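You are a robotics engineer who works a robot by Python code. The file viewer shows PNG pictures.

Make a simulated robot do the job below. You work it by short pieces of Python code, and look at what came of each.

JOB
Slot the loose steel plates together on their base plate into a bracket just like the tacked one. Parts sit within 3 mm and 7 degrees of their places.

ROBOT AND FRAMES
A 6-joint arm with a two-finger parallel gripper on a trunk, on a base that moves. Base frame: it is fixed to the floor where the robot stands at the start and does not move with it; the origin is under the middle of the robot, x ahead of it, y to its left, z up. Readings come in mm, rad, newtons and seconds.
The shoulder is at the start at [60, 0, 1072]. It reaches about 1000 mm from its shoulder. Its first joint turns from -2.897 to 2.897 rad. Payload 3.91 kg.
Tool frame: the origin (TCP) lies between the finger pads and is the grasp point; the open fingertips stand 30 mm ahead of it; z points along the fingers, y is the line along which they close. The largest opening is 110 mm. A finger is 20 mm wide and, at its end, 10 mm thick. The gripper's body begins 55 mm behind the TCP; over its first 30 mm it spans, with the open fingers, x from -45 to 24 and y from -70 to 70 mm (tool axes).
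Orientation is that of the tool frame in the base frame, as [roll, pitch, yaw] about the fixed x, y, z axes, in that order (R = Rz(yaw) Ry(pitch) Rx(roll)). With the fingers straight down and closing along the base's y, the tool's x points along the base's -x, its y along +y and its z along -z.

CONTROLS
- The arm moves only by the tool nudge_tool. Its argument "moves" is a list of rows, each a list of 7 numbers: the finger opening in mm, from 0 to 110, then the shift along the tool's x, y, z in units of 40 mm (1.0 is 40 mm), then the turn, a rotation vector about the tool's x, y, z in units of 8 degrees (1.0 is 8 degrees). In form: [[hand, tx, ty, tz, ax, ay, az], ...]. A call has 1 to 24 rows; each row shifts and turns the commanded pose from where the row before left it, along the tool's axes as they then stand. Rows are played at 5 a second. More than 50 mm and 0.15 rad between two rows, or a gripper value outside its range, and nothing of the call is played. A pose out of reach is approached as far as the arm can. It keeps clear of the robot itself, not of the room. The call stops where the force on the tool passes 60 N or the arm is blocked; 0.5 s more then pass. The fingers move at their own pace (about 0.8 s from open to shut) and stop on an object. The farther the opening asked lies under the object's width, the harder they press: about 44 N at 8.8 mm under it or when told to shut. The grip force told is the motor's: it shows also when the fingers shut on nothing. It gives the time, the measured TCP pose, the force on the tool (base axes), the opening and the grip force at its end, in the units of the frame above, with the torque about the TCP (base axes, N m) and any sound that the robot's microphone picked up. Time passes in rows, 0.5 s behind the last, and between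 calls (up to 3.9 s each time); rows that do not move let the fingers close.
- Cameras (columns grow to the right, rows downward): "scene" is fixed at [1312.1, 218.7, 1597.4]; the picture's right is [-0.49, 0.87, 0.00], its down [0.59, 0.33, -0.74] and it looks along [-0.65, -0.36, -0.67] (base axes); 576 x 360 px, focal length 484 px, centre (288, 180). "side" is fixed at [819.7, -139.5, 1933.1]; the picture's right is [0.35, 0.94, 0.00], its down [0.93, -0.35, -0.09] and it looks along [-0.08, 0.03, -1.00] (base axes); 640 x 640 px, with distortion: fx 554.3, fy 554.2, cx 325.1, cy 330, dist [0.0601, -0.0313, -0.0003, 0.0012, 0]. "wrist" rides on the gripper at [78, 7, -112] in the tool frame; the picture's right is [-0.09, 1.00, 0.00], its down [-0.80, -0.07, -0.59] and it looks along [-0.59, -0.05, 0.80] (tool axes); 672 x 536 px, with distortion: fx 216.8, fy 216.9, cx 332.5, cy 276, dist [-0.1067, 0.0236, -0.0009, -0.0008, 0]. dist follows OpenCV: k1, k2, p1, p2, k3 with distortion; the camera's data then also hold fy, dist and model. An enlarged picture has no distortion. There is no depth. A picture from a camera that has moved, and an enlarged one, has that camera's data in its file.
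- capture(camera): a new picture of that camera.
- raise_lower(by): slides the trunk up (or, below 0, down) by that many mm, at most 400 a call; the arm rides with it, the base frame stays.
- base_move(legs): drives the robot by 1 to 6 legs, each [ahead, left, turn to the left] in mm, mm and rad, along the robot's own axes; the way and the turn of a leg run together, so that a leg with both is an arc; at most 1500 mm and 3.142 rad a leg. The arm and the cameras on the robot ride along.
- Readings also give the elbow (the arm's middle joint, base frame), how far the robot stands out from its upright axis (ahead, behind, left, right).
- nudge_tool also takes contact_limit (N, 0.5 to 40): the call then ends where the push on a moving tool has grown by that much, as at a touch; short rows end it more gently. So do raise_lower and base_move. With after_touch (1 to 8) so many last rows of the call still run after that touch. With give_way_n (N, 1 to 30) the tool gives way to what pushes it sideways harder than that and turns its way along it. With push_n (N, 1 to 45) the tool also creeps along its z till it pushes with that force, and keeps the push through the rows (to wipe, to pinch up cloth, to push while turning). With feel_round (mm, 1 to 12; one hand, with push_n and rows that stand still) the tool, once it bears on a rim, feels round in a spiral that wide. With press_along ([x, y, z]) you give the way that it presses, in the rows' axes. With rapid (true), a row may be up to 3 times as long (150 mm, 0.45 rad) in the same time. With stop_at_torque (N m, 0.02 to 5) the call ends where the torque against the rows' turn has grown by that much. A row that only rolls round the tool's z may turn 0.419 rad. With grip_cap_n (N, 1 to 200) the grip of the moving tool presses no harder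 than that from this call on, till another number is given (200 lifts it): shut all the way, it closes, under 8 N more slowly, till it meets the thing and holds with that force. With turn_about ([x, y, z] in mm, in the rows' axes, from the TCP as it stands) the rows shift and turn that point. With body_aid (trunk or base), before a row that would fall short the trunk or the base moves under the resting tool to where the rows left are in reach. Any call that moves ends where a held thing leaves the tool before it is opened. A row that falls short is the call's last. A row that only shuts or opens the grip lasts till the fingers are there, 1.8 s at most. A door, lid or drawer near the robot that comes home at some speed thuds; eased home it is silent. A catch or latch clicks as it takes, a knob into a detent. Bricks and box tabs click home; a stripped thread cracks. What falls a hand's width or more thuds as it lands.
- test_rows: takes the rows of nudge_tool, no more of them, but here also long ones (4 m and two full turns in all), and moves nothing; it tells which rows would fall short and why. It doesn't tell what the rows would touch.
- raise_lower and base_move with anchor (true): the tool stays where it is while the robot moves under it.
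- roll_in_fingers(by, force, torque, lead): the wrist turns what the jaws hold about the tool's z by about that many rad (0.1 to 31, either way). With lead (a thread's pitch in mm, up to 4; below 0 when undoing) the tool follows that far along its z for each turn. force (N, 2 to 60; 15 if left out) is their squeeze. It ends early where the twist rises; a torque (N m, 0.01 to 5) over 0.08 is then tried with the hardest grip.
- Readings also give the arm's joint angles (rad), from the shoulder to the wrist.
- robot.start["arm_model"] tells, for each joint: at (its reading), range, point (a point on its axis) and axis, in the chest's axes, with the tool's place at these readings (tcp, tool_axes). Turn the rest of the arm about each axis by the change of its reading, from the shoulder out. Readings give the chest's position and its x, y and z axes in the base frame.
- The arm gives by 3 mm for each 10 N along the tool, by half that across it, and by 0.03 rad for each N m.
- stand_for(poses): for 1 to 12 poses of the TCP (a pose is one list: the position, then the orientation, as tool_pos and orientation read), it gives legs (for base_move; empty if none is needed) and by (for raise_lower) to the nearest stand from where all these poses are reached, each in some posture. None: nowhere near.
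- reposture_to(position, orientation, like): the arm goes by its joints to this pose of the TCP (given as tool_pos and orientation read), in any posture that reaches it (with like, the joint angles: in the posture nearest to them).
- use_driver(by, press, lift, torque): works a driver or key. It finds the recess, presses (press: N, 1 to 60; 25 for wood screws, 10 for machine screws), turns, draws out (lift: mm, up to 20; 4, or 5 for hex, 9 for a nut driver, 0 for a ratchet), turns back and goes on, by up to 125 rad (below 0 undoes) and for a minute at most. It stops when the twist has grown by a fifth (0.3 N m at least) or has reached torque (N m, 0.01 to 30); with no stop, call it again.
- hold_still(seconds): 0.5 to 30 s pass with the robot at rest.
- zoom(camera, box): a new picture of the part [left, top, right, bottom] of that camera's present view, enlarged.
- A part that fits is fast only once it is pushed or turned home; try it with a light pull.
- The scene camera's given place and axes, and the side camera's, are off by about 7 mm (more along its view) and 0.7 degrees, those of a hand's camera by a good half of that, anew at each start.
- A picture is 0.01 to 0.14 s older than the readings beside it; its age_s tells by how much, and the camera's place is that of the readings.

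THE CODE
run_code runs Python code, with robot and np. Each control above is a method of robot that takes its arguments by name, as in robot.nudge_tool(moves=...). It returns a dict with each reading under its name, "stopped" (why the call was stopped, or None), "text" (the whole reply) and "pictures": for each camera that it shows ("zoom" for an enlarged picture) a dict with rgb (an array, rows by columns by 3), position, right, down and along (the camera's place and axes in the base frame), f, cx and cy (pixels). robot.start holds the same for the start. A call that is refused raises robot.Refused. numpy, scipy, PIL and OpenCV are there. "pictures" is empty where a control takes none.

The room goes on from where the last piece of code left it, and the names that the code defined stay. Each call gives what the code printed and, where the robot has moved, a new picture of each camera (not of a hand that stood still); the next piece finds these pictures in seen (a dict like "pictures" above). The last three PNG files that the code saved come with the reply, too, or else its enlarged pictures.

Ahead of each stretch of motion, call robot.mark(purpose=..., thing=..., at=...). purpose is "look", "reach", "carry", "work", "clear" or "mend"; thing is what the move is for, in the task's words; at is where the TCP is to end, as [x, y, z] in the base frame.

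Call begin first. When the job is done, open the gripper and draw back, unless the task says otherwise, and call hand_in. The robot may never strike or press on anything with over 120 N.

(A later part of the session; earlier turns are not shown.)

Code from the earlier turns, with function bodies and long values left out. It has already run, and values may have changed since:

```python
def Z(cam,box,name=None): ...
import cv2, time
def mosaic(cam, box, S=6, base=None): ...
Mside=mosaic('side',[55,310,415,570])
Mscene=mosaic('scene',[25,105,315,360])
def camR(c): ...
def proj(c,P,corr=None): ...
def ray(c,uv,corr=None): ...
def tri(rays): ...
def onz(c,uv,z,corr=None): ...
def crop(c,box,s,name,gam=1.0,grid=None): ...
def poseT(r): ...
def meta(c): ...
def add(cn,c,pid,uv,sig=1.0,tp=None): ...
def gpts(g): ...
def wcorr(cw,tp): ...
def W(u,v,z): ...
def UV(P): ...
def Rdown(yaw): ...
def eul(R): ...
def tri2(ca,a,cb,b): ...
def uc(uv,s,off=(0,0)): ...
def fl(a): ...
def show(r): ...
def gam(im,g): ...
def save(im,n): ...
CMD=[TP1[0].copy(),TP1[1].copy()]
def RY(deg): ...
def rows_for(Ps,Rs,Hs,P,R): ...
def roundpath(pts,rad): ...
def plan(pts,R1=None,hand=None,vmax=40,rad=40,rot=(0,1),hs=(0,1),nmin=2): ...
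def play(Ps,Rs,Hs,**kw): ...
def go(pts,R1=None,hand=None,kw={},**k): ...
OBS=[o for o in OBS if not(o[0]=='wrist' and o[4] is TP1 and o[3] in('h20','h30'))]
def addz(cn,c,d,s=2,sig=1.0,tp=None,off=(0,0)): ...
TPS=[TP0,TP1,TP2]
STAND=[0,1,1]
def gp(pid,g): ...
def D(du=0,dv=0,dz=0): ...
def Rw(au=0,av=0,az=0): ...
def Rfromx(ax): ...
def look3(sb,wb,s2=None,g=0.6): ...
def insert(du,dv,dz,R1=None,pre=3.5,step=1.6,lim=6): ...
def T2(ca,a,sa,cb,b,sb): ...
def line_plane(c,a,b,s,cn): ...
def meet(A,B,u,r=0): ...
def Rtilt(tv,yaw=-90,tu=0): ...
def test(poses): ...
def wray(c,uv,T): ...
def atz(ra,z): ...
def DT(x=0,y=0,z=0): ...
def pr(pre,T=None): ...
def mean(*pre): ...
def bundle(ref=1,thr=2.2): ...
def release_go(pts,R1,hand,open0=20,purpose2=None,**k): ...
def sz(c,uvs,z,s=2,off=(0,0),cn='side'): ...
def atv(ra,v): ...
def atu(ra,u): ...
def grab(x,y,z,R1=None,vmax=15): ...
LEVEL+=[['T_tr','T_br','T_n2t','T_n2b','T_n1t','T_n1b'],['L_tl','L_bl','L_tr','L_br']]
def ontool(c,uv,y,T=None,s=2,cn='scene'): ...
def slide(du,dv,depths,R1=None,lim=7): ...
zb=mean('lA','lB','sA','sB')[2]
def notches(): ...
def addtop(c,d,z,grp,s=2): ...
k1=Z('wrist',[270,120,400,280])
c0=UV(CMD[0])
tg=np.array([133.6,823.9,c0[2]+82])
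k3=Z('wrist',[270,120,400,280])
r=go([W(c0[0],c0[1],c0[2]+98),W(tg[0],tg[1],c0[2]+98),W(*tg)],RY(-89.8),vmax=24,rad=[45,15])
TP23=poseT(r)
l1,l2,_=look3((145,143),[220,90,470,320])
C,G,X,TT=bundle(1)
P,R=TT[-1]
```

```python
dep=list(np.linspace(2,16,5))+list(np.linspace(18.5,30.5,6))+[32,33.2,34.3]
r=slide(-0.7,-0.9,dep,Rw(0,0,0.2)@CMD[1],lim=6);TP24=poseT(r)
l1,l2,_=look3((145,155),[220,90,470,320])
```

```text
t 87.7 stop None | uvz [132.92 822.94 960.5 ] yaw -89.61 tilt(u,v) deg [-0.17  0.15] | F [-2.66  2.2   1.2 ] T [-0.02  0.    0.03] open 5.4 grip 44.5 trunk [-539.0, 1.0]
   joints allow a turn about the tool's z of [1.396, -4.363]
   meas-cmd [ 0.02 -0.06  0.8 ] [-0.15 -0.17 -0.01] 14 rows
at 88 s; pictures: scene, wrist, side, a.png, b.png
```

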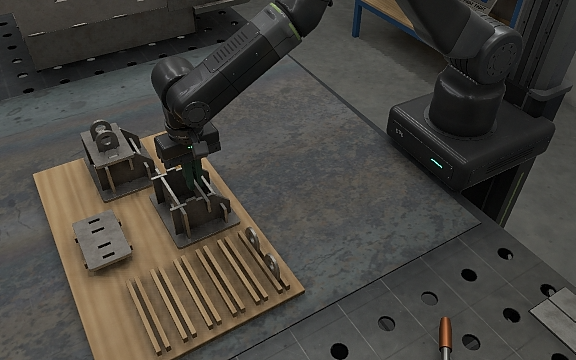

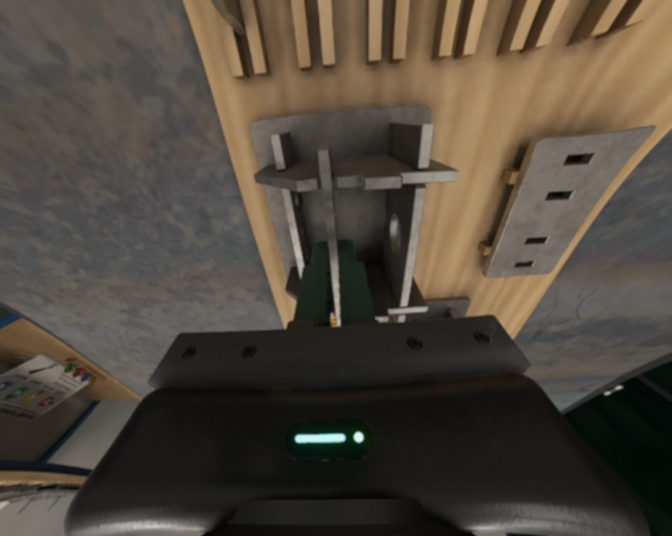

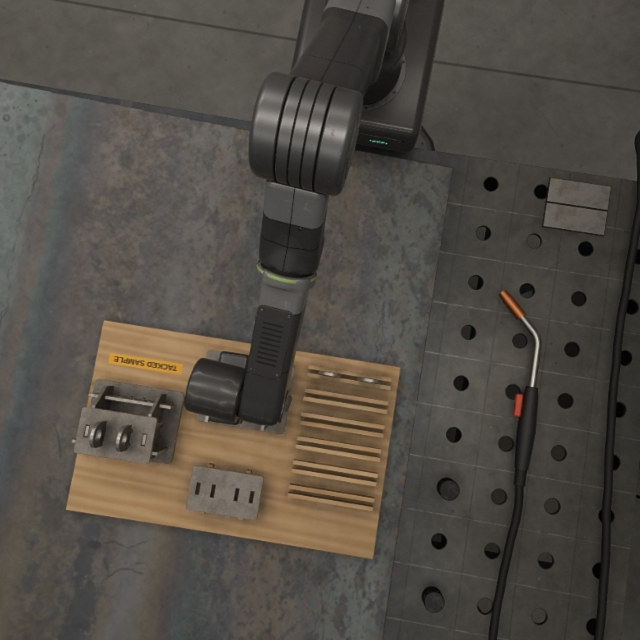

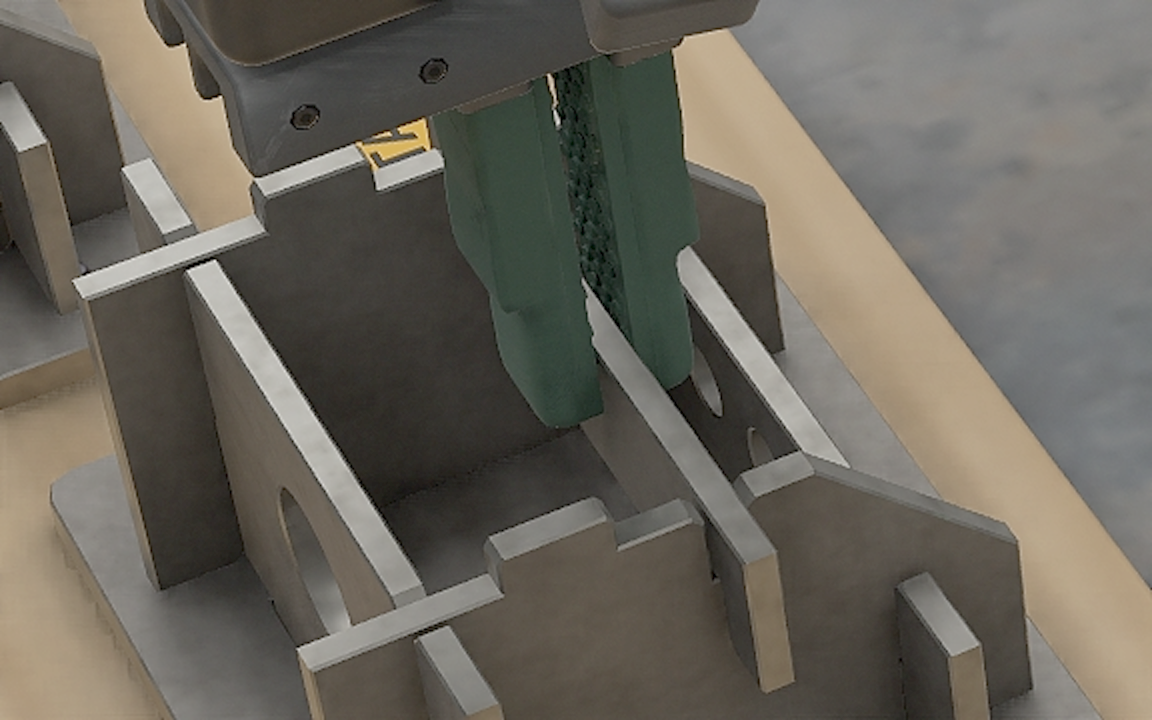

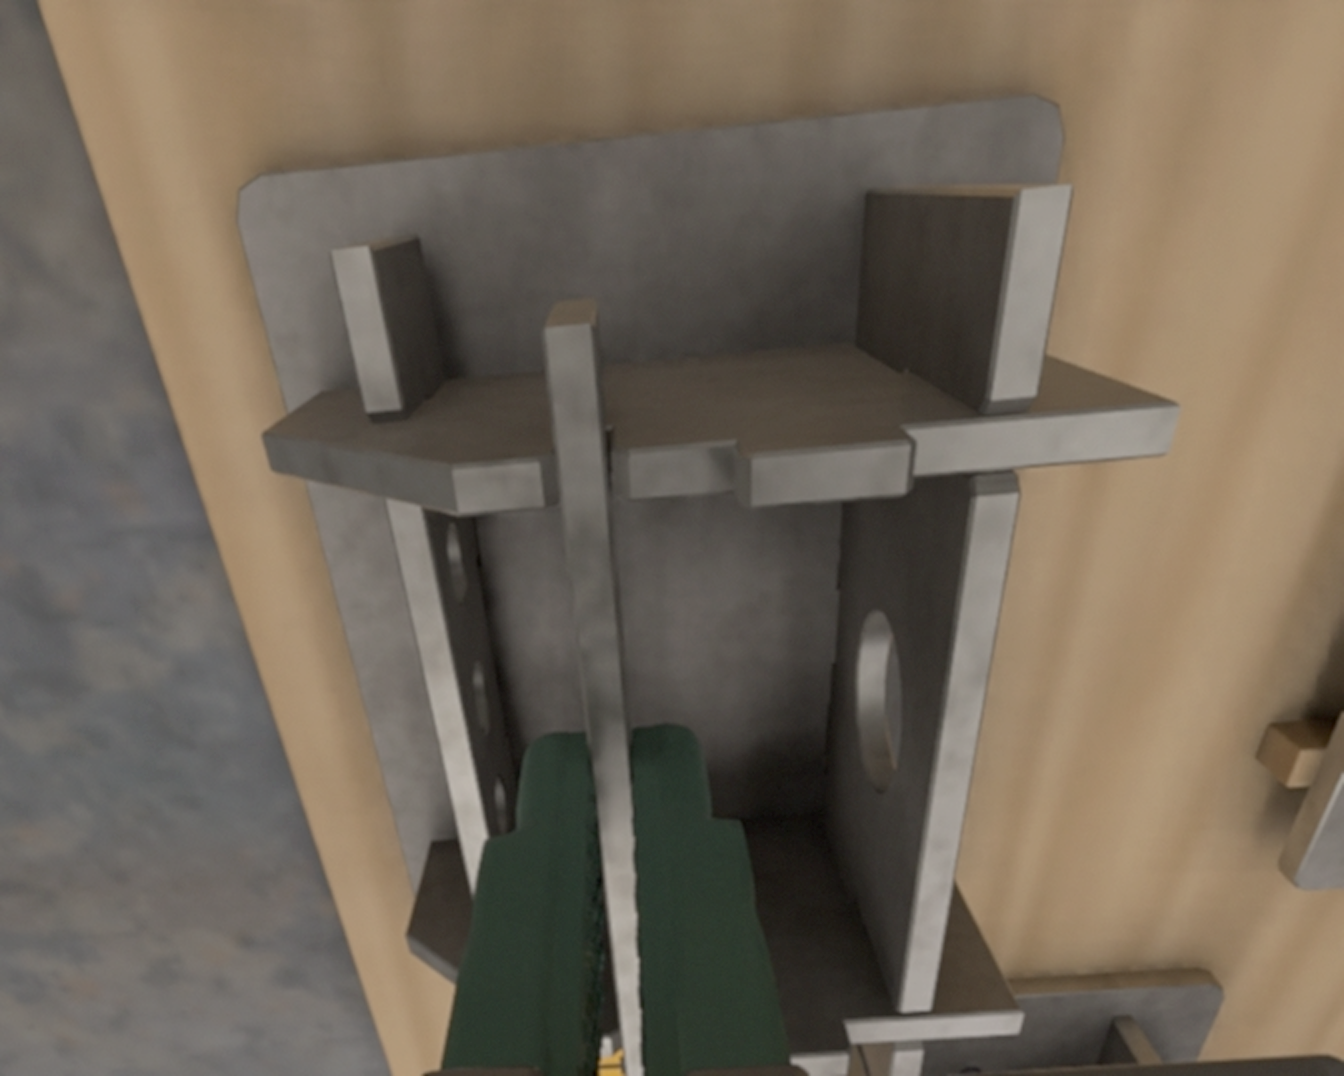

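```python
zd=mean('d1','d4')[2];print(zd,mean('d1'),mean('d4'))
print('deck',sz(Mside,[(845,930),(1240,993),(800,1189),(1200,1254),(832,940),(791,1178),(1249,1003),(1212,1243)],zd,1))
for uvs in([(945,1038),(969,1042),(957,1121),(932,1116)],[(1086,1061),(1110,1065),(1098,1143),(1073,1139)]):
    a=sz(Mside,uvs,zd,1);print(a.mean(0),np.ptp(a,axis=0))
zs=zb+78
print('sample',sz(Mside,[(175,360),(1010,487),(80,899),(912,1034),(152,380),(57,872),(1033,515),(941,1012)],zs,2,(100,400)))
for uvs in([(198,561),(249,569),(220,714),(170,706)],[(870,669),(920,677),(893,825),(842,817)]):
    a=sz(Mside,uvs,zs,2,(100,400));print(a.mean(0),np.ptp(a,axis=0))
print('lug feet',sz(Mside,[(442,524),(388,818),(738,571),(685,868)],zs,2,(100,400)))
print('battens',sz(Mside,[(921,918),(952,922),(1149,956),(1180,960),(1100,1246),(1131,1251)],zd-8,1))
dk=mean('d1','d4')
for th in(8,9,10,11):
    R1=Rtilt(th);Pg=W(dk[0],dk[1],zd-4)-R1[:,2]*20
    print(th,test([(W(130,950,990),R1),(Pg-R1[:,2]*40,R1),(Pg,R1),(Pg+W(0,3,0),R1),(Pg+W(0,6,0),R1),(Pg+W(0,10,0),R1),(Pg+W(0,20,0),R1)])[:130])
crop(Mside,[770,890,1280,1280],2,'a.png',0.8);crop(Mscene,[270,610,670,1030],2,'b.png',0.7)
```

```text
887.8018545114908 [  79.72 1021.48  887.81] [ 179.31 1021.62  887.8 ]
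deck [[  67.26  981.94  887.8 ]
 [ 191.3   981.71  887.8 ]
 [  67.34 1061.29  887.8 ]
 [ 192.2  1061.28  887.8 ]
 [  63.82  985.57  887.8 ]
 [  64.02 1058.47  887.8 ]
 [ 194.55  984.27  887.8 ]
 [ 195.3  1057.45  887.8 ]]
[ 107.45 1021.43  887.8 ] [ 8.   24.14  0.  ]
[ 151.6 1021.4  887.8] [ 7.85 23.85  0.  ]
sample [[-128.2   900.45  951.72]
 [  -3.79  899.46  951.72]
 [-126.92  979.14  951.72]
 [  -3.57  979.22  951.72]
 [-130.97  903.83  951.72]
 [-130.98  975.86  951.72]
 [   0.27  902.93  951.72]
 [   0.02  975.46  951.72]]
[-115.52  939.18  951.72] [ 7.62 21.25  0.  ]
[-15.54 939.37 951.72] [ 7.56 21.63  0.  ]
lug feet [[-84.99 917.73 951.72]
 [-84.77 960.69 951.72]
 [-40.91 917.65 951.72]
 [-40.62 960.98 951.72]]
battens [[  88.43  976.12  879.8 ]
 [  98.21  975.82  879.8 ]
 [ 160.71  976.49  879.8 ]
 [ 170.46  976.19  879.8 ]
 [ 160.54 1065.87  879.8 ]
 [ 170.28 1065.86  879.8 ]]
8 would fall short: row 5, 6, 7 (row 5: joint 3 at its end (1 is at the shoulder); short by 5.0 mm and 0.0 rad; no clear posture rea
9 would fall short: row 6, 7 (row 6: joint 3 at its end (1 is at the shoulder); short by 6.0 mm and 0.0 rad; no clear posture reache
10 would fall short: row 7 (row 7: joint 3 at its end (1 is at the shoulder); short by 12.0 mm and 0.0 rad; no clear posture reaches 
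11 would fall short: row 7 (row 7: joint 3 at its end (1 is at the shoulder); short by 8.0 mm and 0.0 rad; no clear posture reaches t
at 88 s; pictures: scene, wrist, side, a.png, b.png
```

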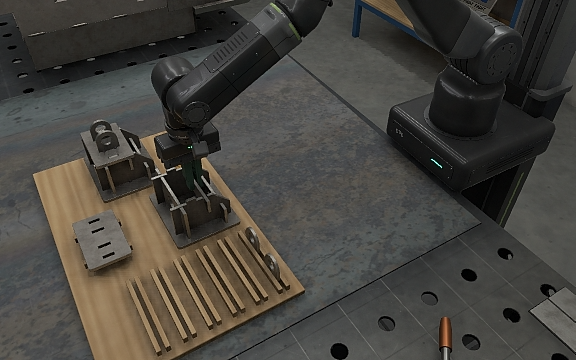

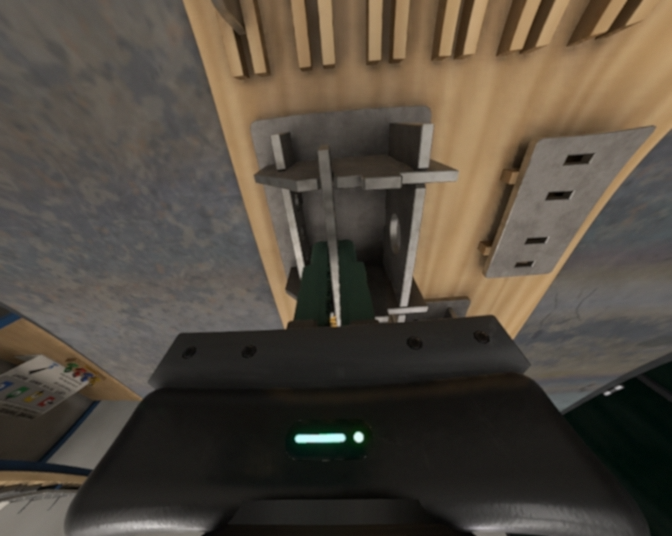

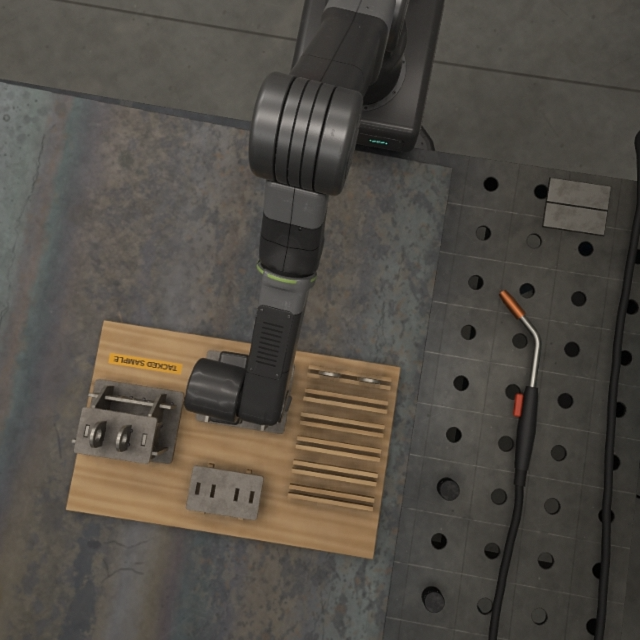

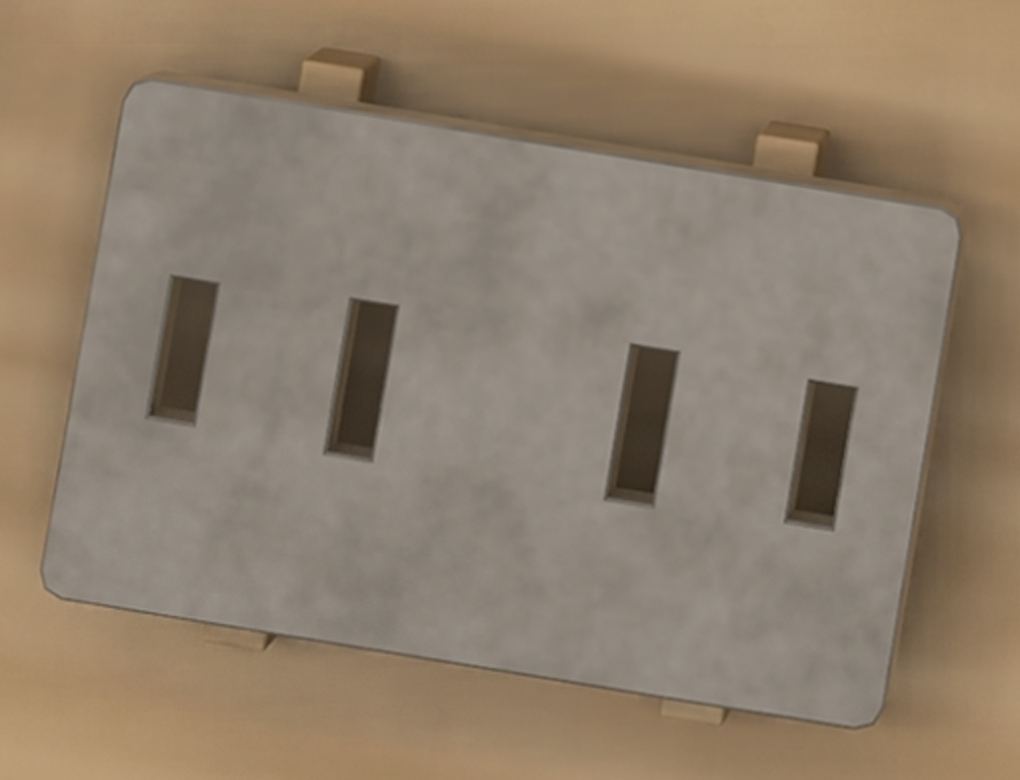

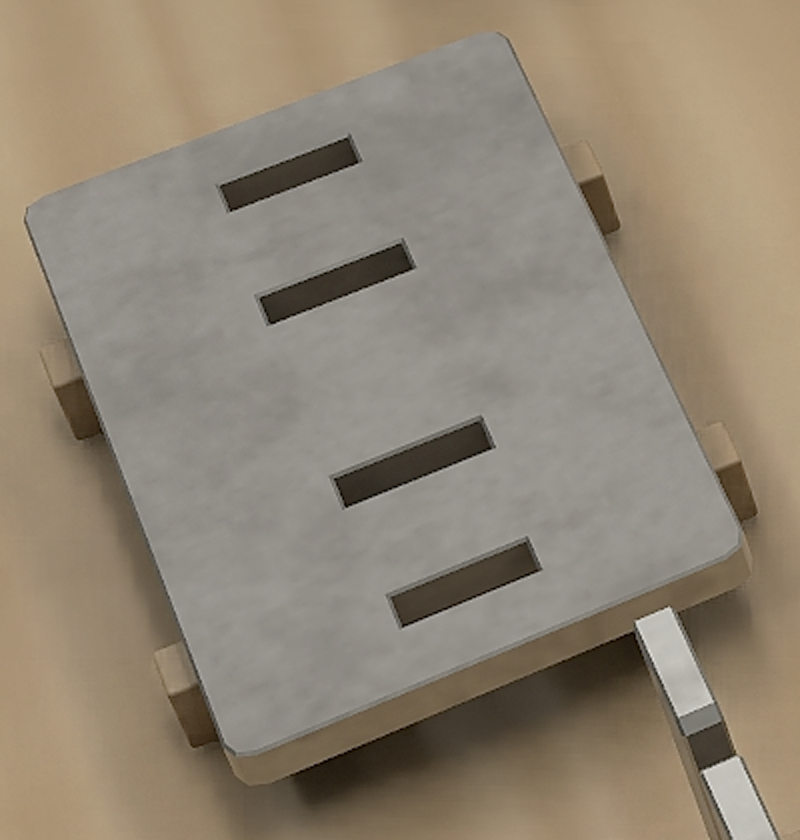

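```python
R1=Rtilt(8.8,-90.2);Pg=W(dk[0],dk[1],zd-4)-R1[:,2]*21.7;Ph=Pg-R1[:,2]*33
robot.mark(purpose='reach',thing='top plate with four slots',at=fl(Pg))
r=release_go([D(0,0,42),Pg-R1[:,2]*92+W(0,-4,0),Ph],R1,91,20,vmax=30,rad=[20,45],rot=(0.15,0.65),hs=(0.15,0.7));TP25=poseT(r);print(r['joint angles'])
l1,l2,l3=look3((55,205),[190,100,480,330],(192,335))
crop(l3,[0,0,640,640],2,'c.png',0.8)
```

```text
t 91.9 stop None | uvz [ 129.62 1014.01  937.5 ] yaw -90.13 tilt(u,v) deg [0.43 8.65] | F [-0.05  0.72  0.7 ] T [ 0.02 -0.01  0.01] open 91.1 grip 0.0 trunk [-539.0, 1.0]
   joints allow a turn about the tool's z of [1.396, -4.363]
   meas-cmd [ 0.1   0.82 -0.36] [0.11 0.43 0.07] 14 rows
[0.047, 1.475, 0.0, 0.155, 0.017, 1.356, 1.491]
at 92 s; pictures: scene, wrist, side, a.png, b.png, c.png
```

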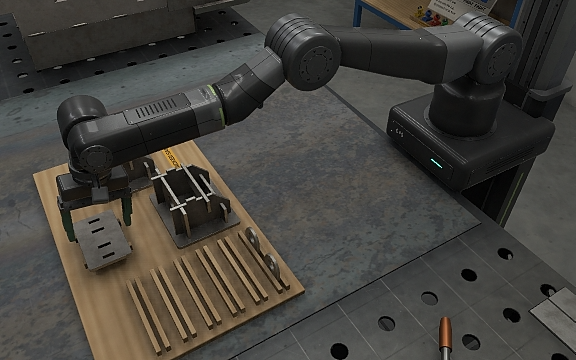

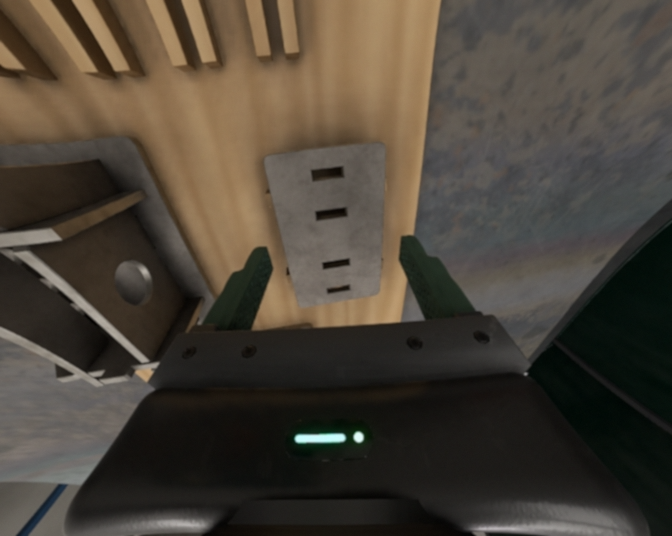

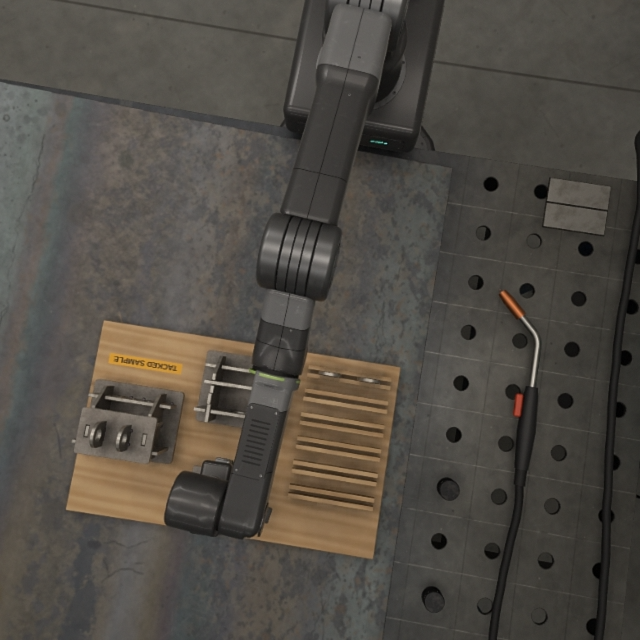

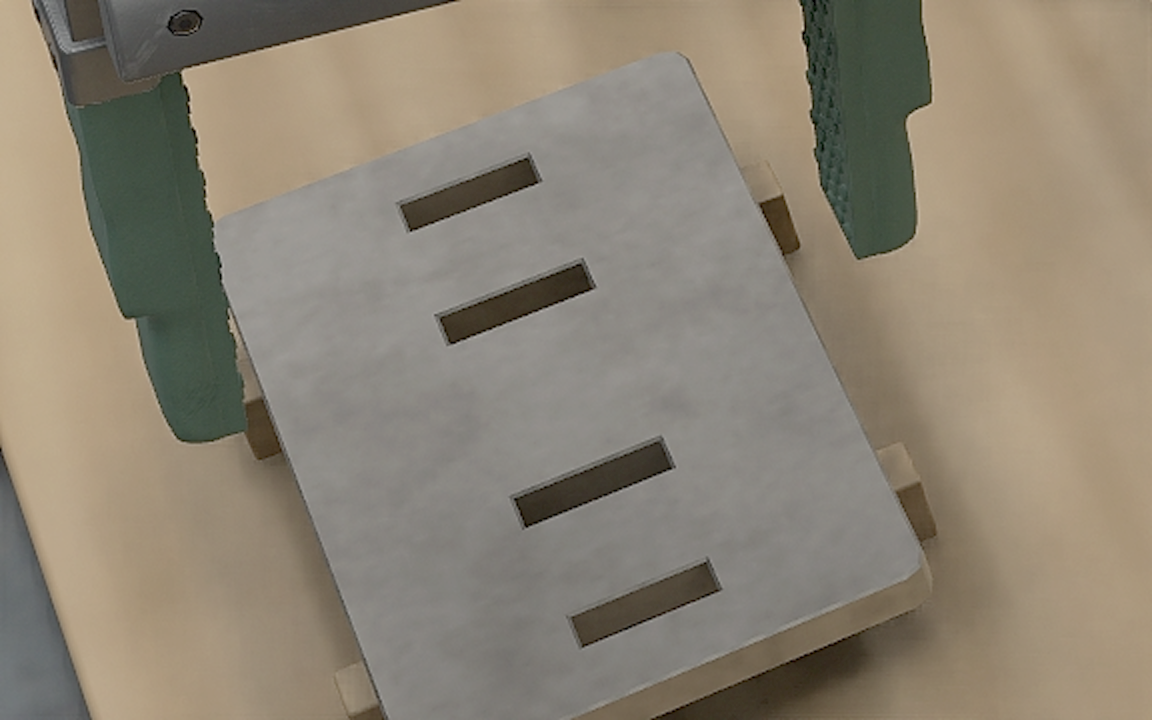

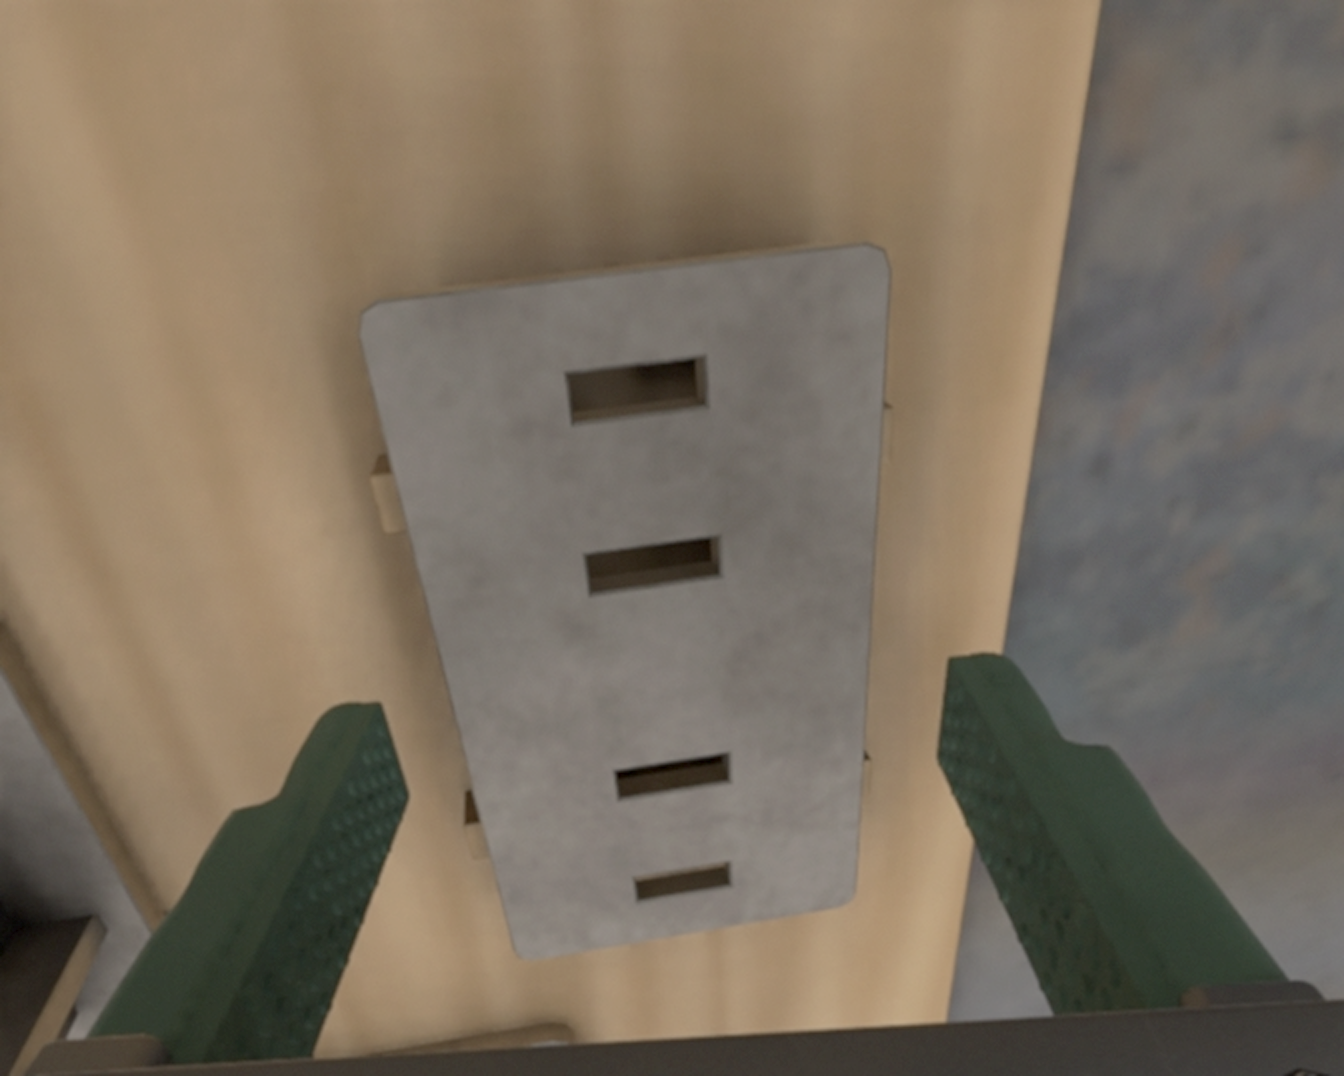

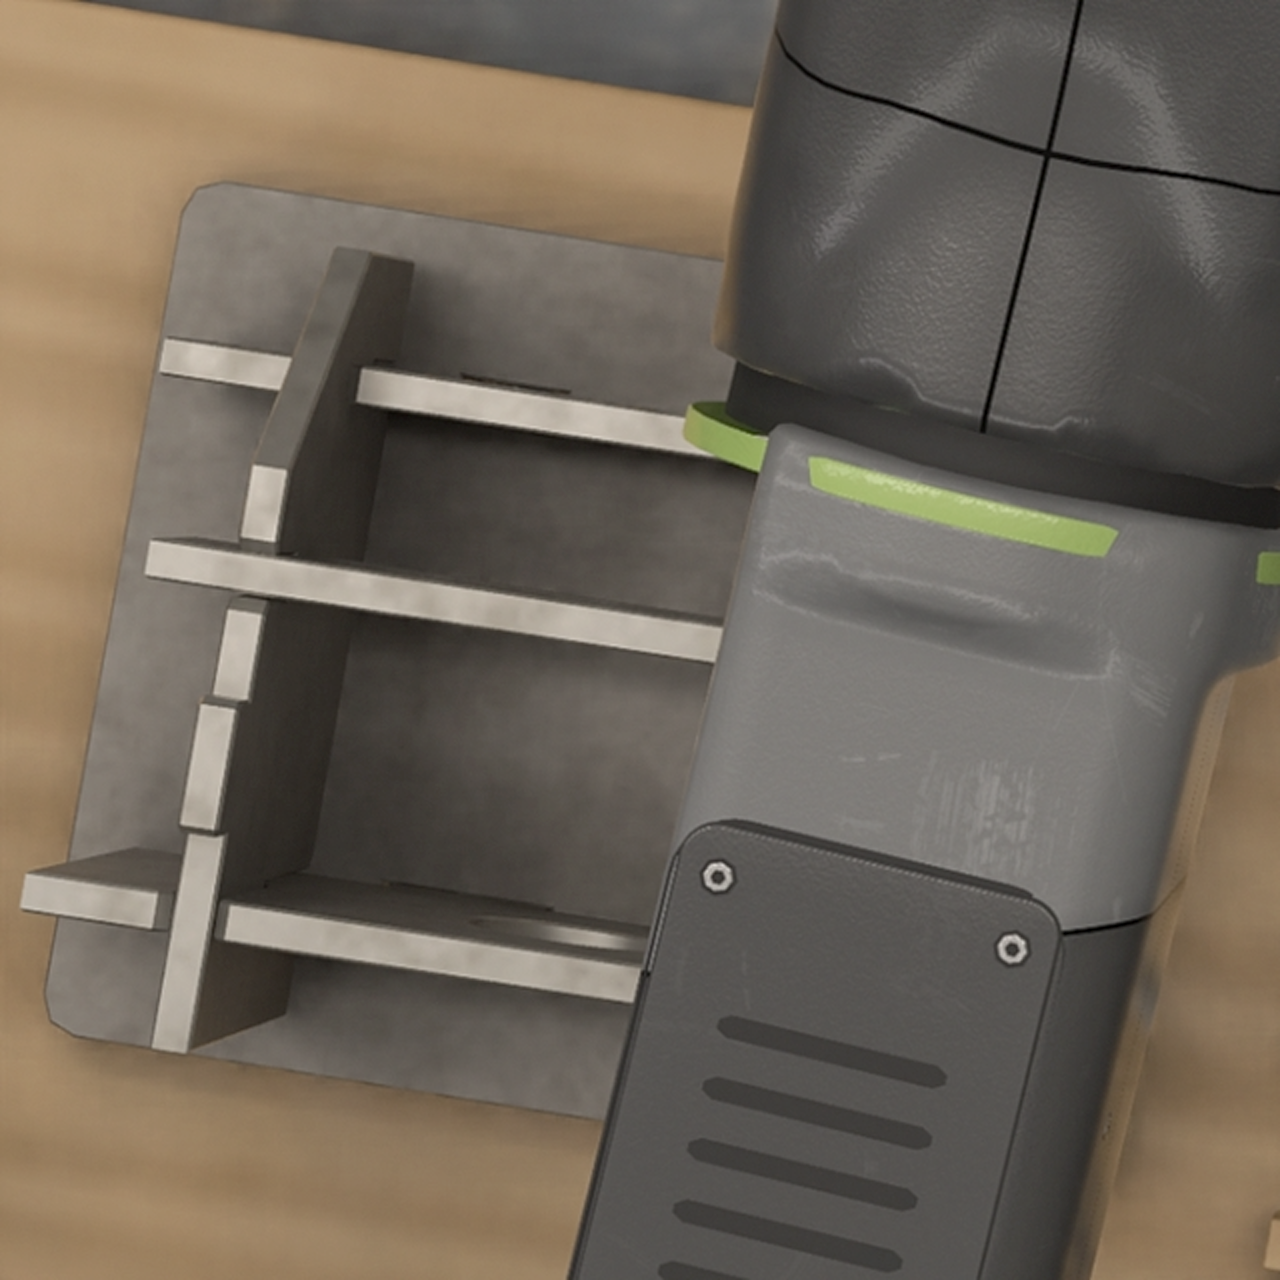

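```python
addz('scene',l1,{'gH':(184.5,23),'gt++91':(246,430),'gt+-91':(857,260)},tp=TP25)
addz('scene',l1,{'d1_tl':(531,152),'d1_tr':(543,181),'d1_br':(408,233),'d1_bl':(395,203),'d4_tl':(709,556),'d4_tr':(722,589),'d4_br':(581,648),'d4_bl':(565,614)},sig=0.7)
addz('wrist',l2,{'d4_tr':(565,371),'d4_br':(707,353),'d4_tl':(571,426),'d4_bl':(709,407),'d1_tr':(633,877),'d1_br':(732,862),'d1_tl':(636,902),'d1_bl':(733,886),'gt+-91':(381,702),'gt--91':(409,797),'gt++91':(948,659),'gt-+91':(938,757)},tp=TP25)
TPS.append(TP25);STAND.append(2)
C,G,X,TT=bundle(1);P,R=TT[-1];print(UV(P),np.degrees(UV(R.T)))
dk=mean('d1','d4');print(dk,R.T@(W(dk[0],dk[1],dk[2]-4)-P),R.T@(W(*mean('d1'))-P),R.T@(W(*mean('d4'))-P),'board',X['brd4'][2])
for q in([0,-56.5,30],[0,40.2,30]): print(UV(P+R@q))
Sw4=l3
m1=Z('scene',[140,155,236,215]);crop(m1,[0,0,576,360],2,'a.png',0.7)
```

```text
wrist wl_bl 1 [2.65 1.88]; wrist gt+-6 3 [ 2.72 -0.48]; 
cost 108.03620328607703 697
vis-read [ 0.01  0.19 -0.67] [ 0.01 -0.17  0.06] vis-cmd [ 0.11  1.01 -1.03]
[ 129.63 1014.19  936.83] [[ 57.3    0.07   0.29]
 [ -0.11  56.64   8.64]
 [  0.27   8.64 -56.64]]
[ 129.44 1021.75  887.87] [-0.45 -0.51 53.49] [-50.27   0.13  49.27] [49.41  0.05 49.8 ] board 865.0318406833698
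[129.88 962.86 898.65]
[ 129.7  1058.46  913.23]
at 92 s; pictures: a.png
```

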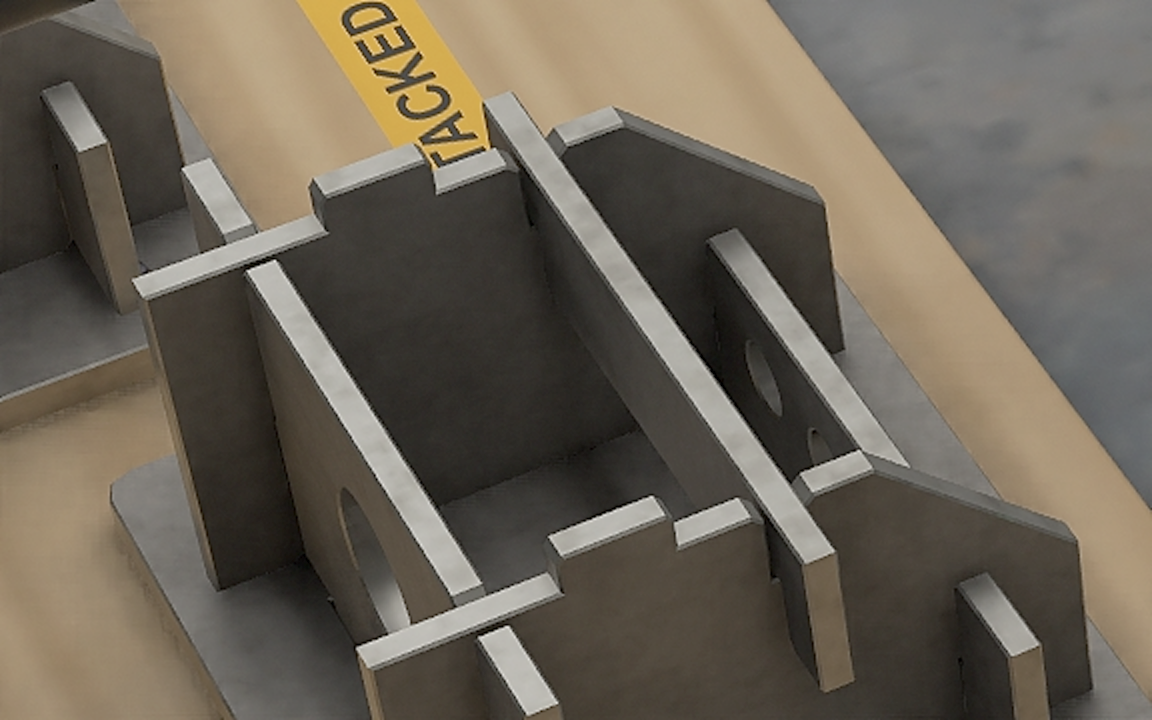

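```python
addz('side',Sw4,{'tA1':(202,702),'tA2':(236,708),'tA3':(215,830),'tA4':(181,824)})
addz('scene',m1,{'tA1':(413,143),'tA2':(424,160),'tA3':(324,196),'tA4':(313,178),'tB1':(652,495),'tB2':(665,516),'tB3':(561,557),'tB4':(549,536)})
for o in OBS[-4:]: X[o[3]]=onz(o[1],o[2],951,C['scene'])
LEVEL.append([o[3] for o in OBS[-8:]])
C,G,X,TT=bundle(1);print(mean('tA'),mean('tB'))
Ps,Rs,Hs=plan([DT(-0.45,-0.5,12),DT(-0.45,-0.5,31.8)],hand=88,vmax=9,rad=8,hs=(0,0.1))
Ps+=[Ps[-1]]*3;Rs+=[Rs[-1]]*3;Hs+=[88,0,0]
r=play(Ps,Rs,Hs);TP26=poseT(r)
n1,n2,_=look3((55,210),[190,100,480,330])
```

```text
wrist wl_bl 1 [2.65 1.89]; wrist gt+-6 3 [ 2.72 -0.48]; 
cost 108.26055359889722 705
vis-read [ 0.01  0.18 -0.67] [ 0.02 -0.17  0.06] vis-cmd [ 0.12  1.   -1.03]
[ 83.55 852.27 951.19] [183.45 851.68 951.19]
t 94.1 stop None | uvz [ 129.19 1016.9   906.2 ] yaw -90.13 tilt(u,v) deg [0.21 8.77] | F [-0.02 -0.45 -0.5 ] T [0.2  0.16 0.03] open 79.8 grip 43.4 trunk [-539.0, 1.0]
   mean force [-0.19, 0.47, 0.65]
   joints allow a turn about the tool's z of [1.396, -4.363]
   meas-cmd [ 0.12 -0.66 -0.16] [-0.    0.2   0.07] 8 rows
at 94 s; pictures: scene, wrist, side, a.png, b.png
```

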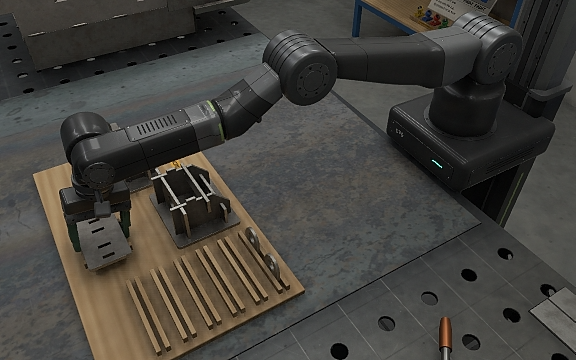

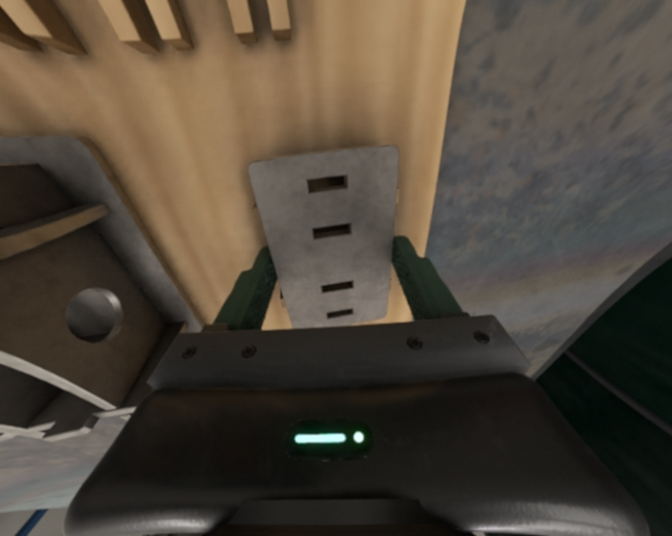

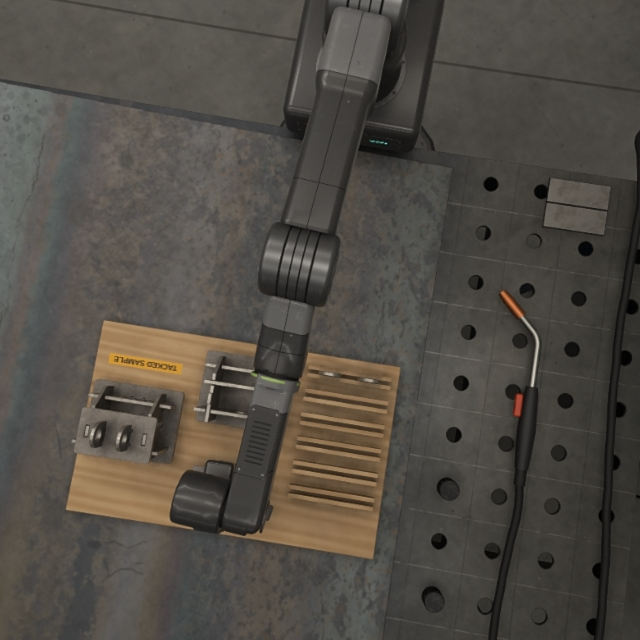

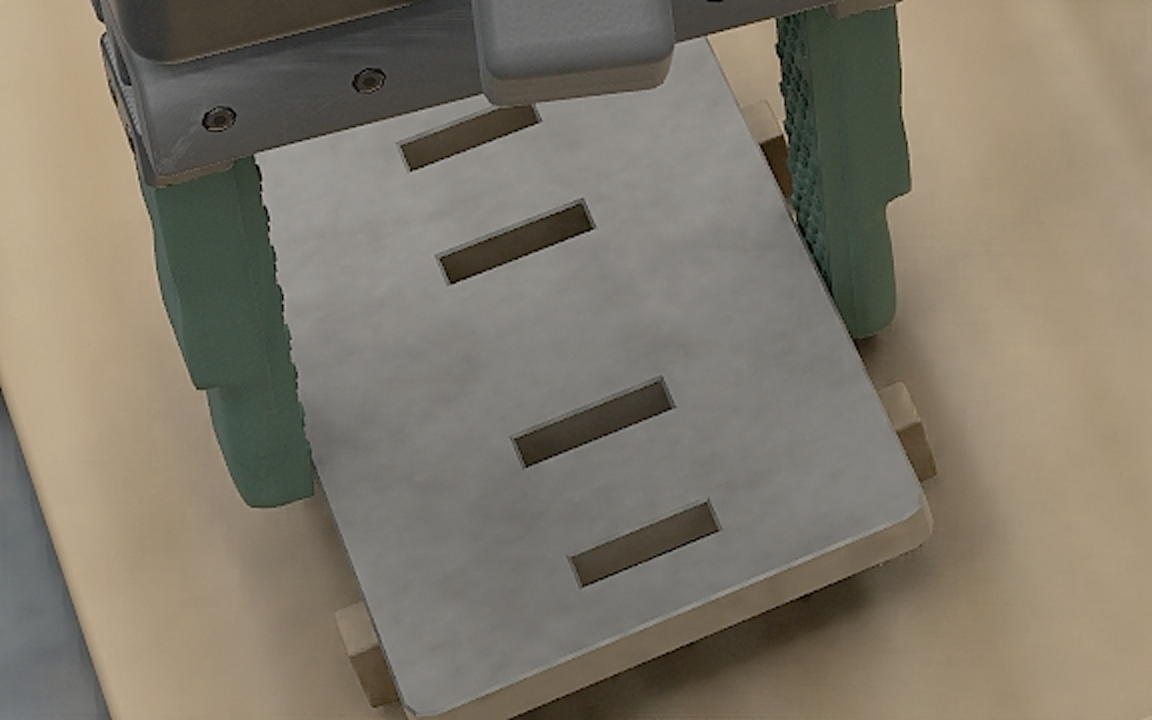

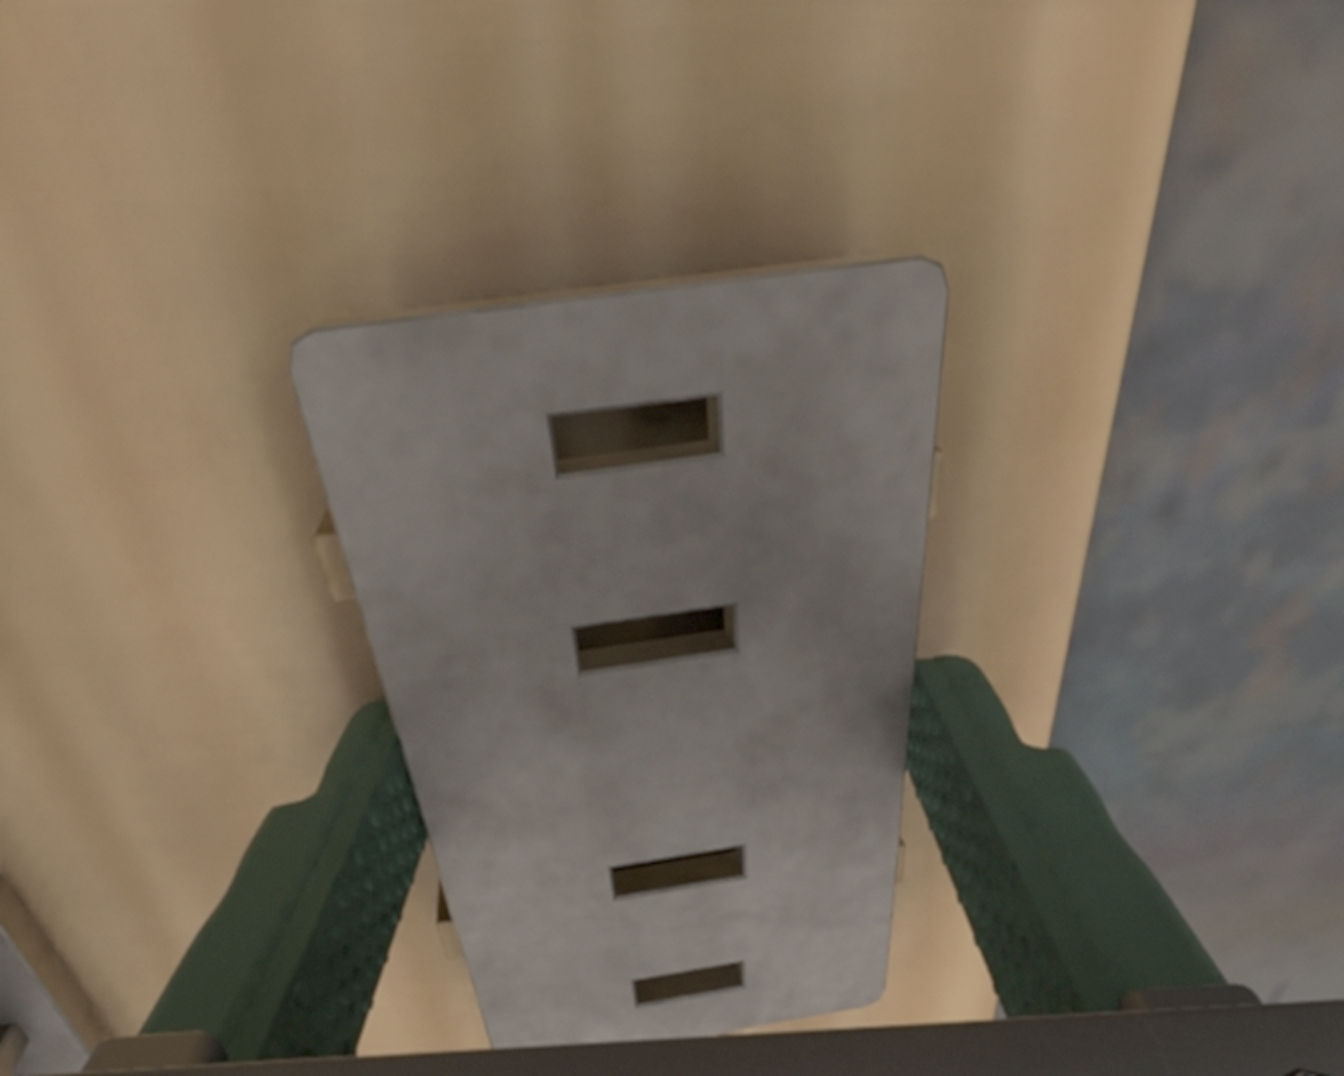

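```python
c0=UV(CMD[0]);d=mean('tA','tB')-mean('d1','d4');print(c0,d)
tg=np.array([c0[0]+d[0],c0[1]+d[1],c0[2]+d[2]+8+3.5])
robot.mark(purpose='carry',thing='top plate onto the tabs of the side plates',at=fl(W(tg[0],tg[1],c0[2]+64)))
r=go([DT(0,0,-8)],vmax=4)
n3=Z('wrist',[190,100,480,330])
def shift(a,b,boxes):
    out=[]
    for l,t,rr,bb in boxes:
        A=cv2.cvtColor(a['rgb'],cv2.COLOR_RGB2GRAY)[t:bb,l:rr].astype(np.float32);B=cv2.cvtColor(b['rgb'],cv2.COLOR_RGB2GRAY)[t:bb,l:rr].astype(np.float32)
        try: out.append(cv2.findTransformECC(A,B,np.eye(2,3,dtype=np.float32),cv2.MOTION_TRANSLATION)[1][:,2])
        except Exception as e: out.append([np.nan]*2)
    return np.array(out)
BX=[(260,180,375,250),(275,290,380,350),(295,415,385,458),(305,472,385,510)]
print(shift(n2,n3,BX))
```

```text
[ 129.07 1017.55  906.36] [   4.05 -169.77   63.31]
t 95.3 stop None | uvz [ 129.4  1015.85  914.5 ] yaw -90.07 tilt(u,v) deg [0.27 8.65] | F [-0.37  0.56 -5.1 ] T [ 0.01 -0.02  0.03] open 79.8 grip 43.6 trunk [-539.0, 1.0]
   joints allow a turn about the tool's z of [1.396, -4.363]
   meas-cmd [ 0.33 -0.48  0.24] [0.11 0.26 0.12] 3 rows
[[-0.12 -0.01]
 [-0.09 -0.02]
 [ 0.04  0.02]
 [-0.1   0.04]]
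at 95 s; pictures: scene, wrist, side, 209_zoom.png
```

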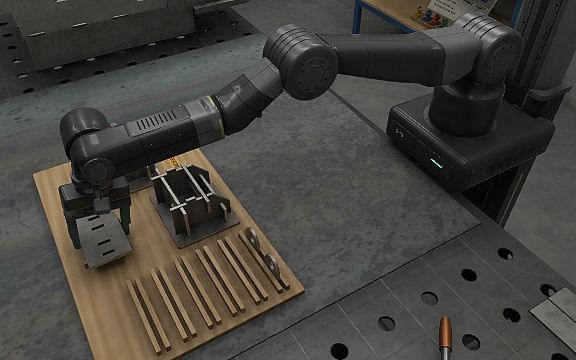

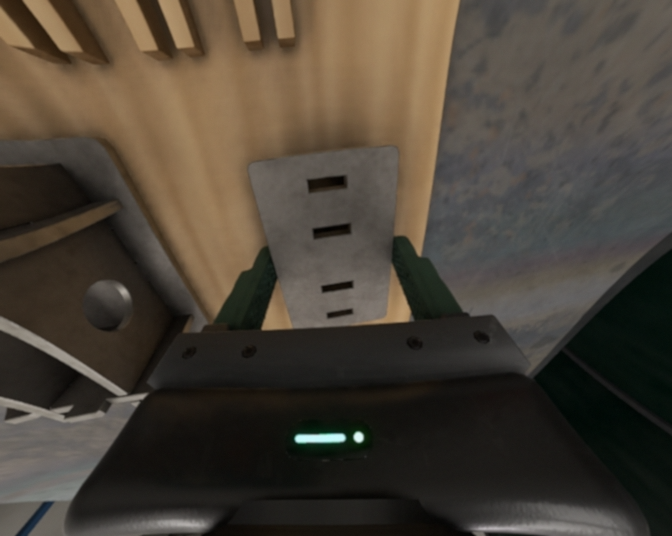

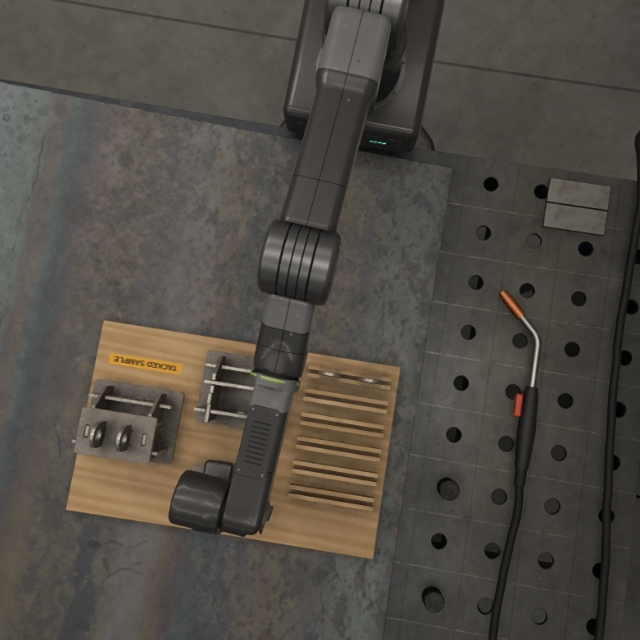

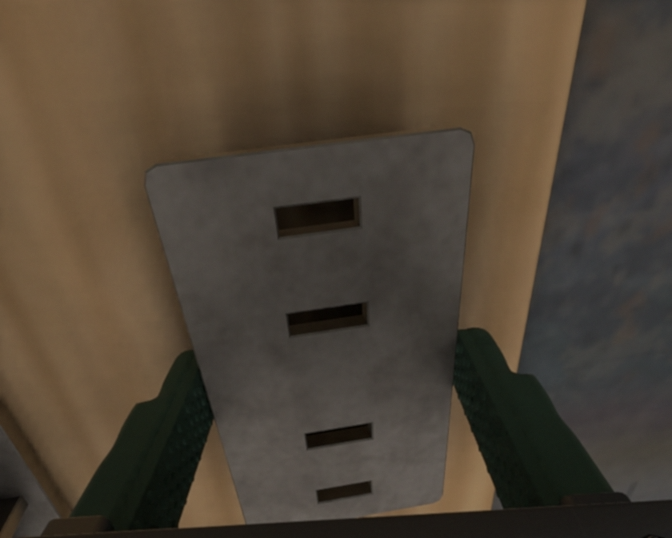

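```python
r=go([DT(0,0,-86),W(tg[0],tg[1],c0[2]+92),W(*tg)],Rw(0,0,0.4)@CMD[1],vmax=20,rad=[45,14]);TP27=poseT(r)
l1,l2,_=look3((135,153),[190,100,480,330]);print(shift(n2,l2,BX))
```

```text
t 99.1 stop None | uvz [133.85 847.35 980.5 ] yaw -89.67 tilt(u,v) deg [0.33 8.71] | F [ 0.21 -0.23 -6.4 ] T [ 0.03  0.02 -0.01] open 79.8 grip 43.6 trunk [-539.0, 1.0]
   joints allow a turn about the tool's z of [1.396, -4.363]
   meas-cmd [ 0.73 -0.44 -0.67] [0.06 0.26 0.13] 17 rows
[[-0.12 -0.2 ]
 [-1.37  0.04]
 [-0.07 -0.13]
 [ 0.    0.04]]
at 99 s; pictures: scene, wrist, side, a.png, b.png
```

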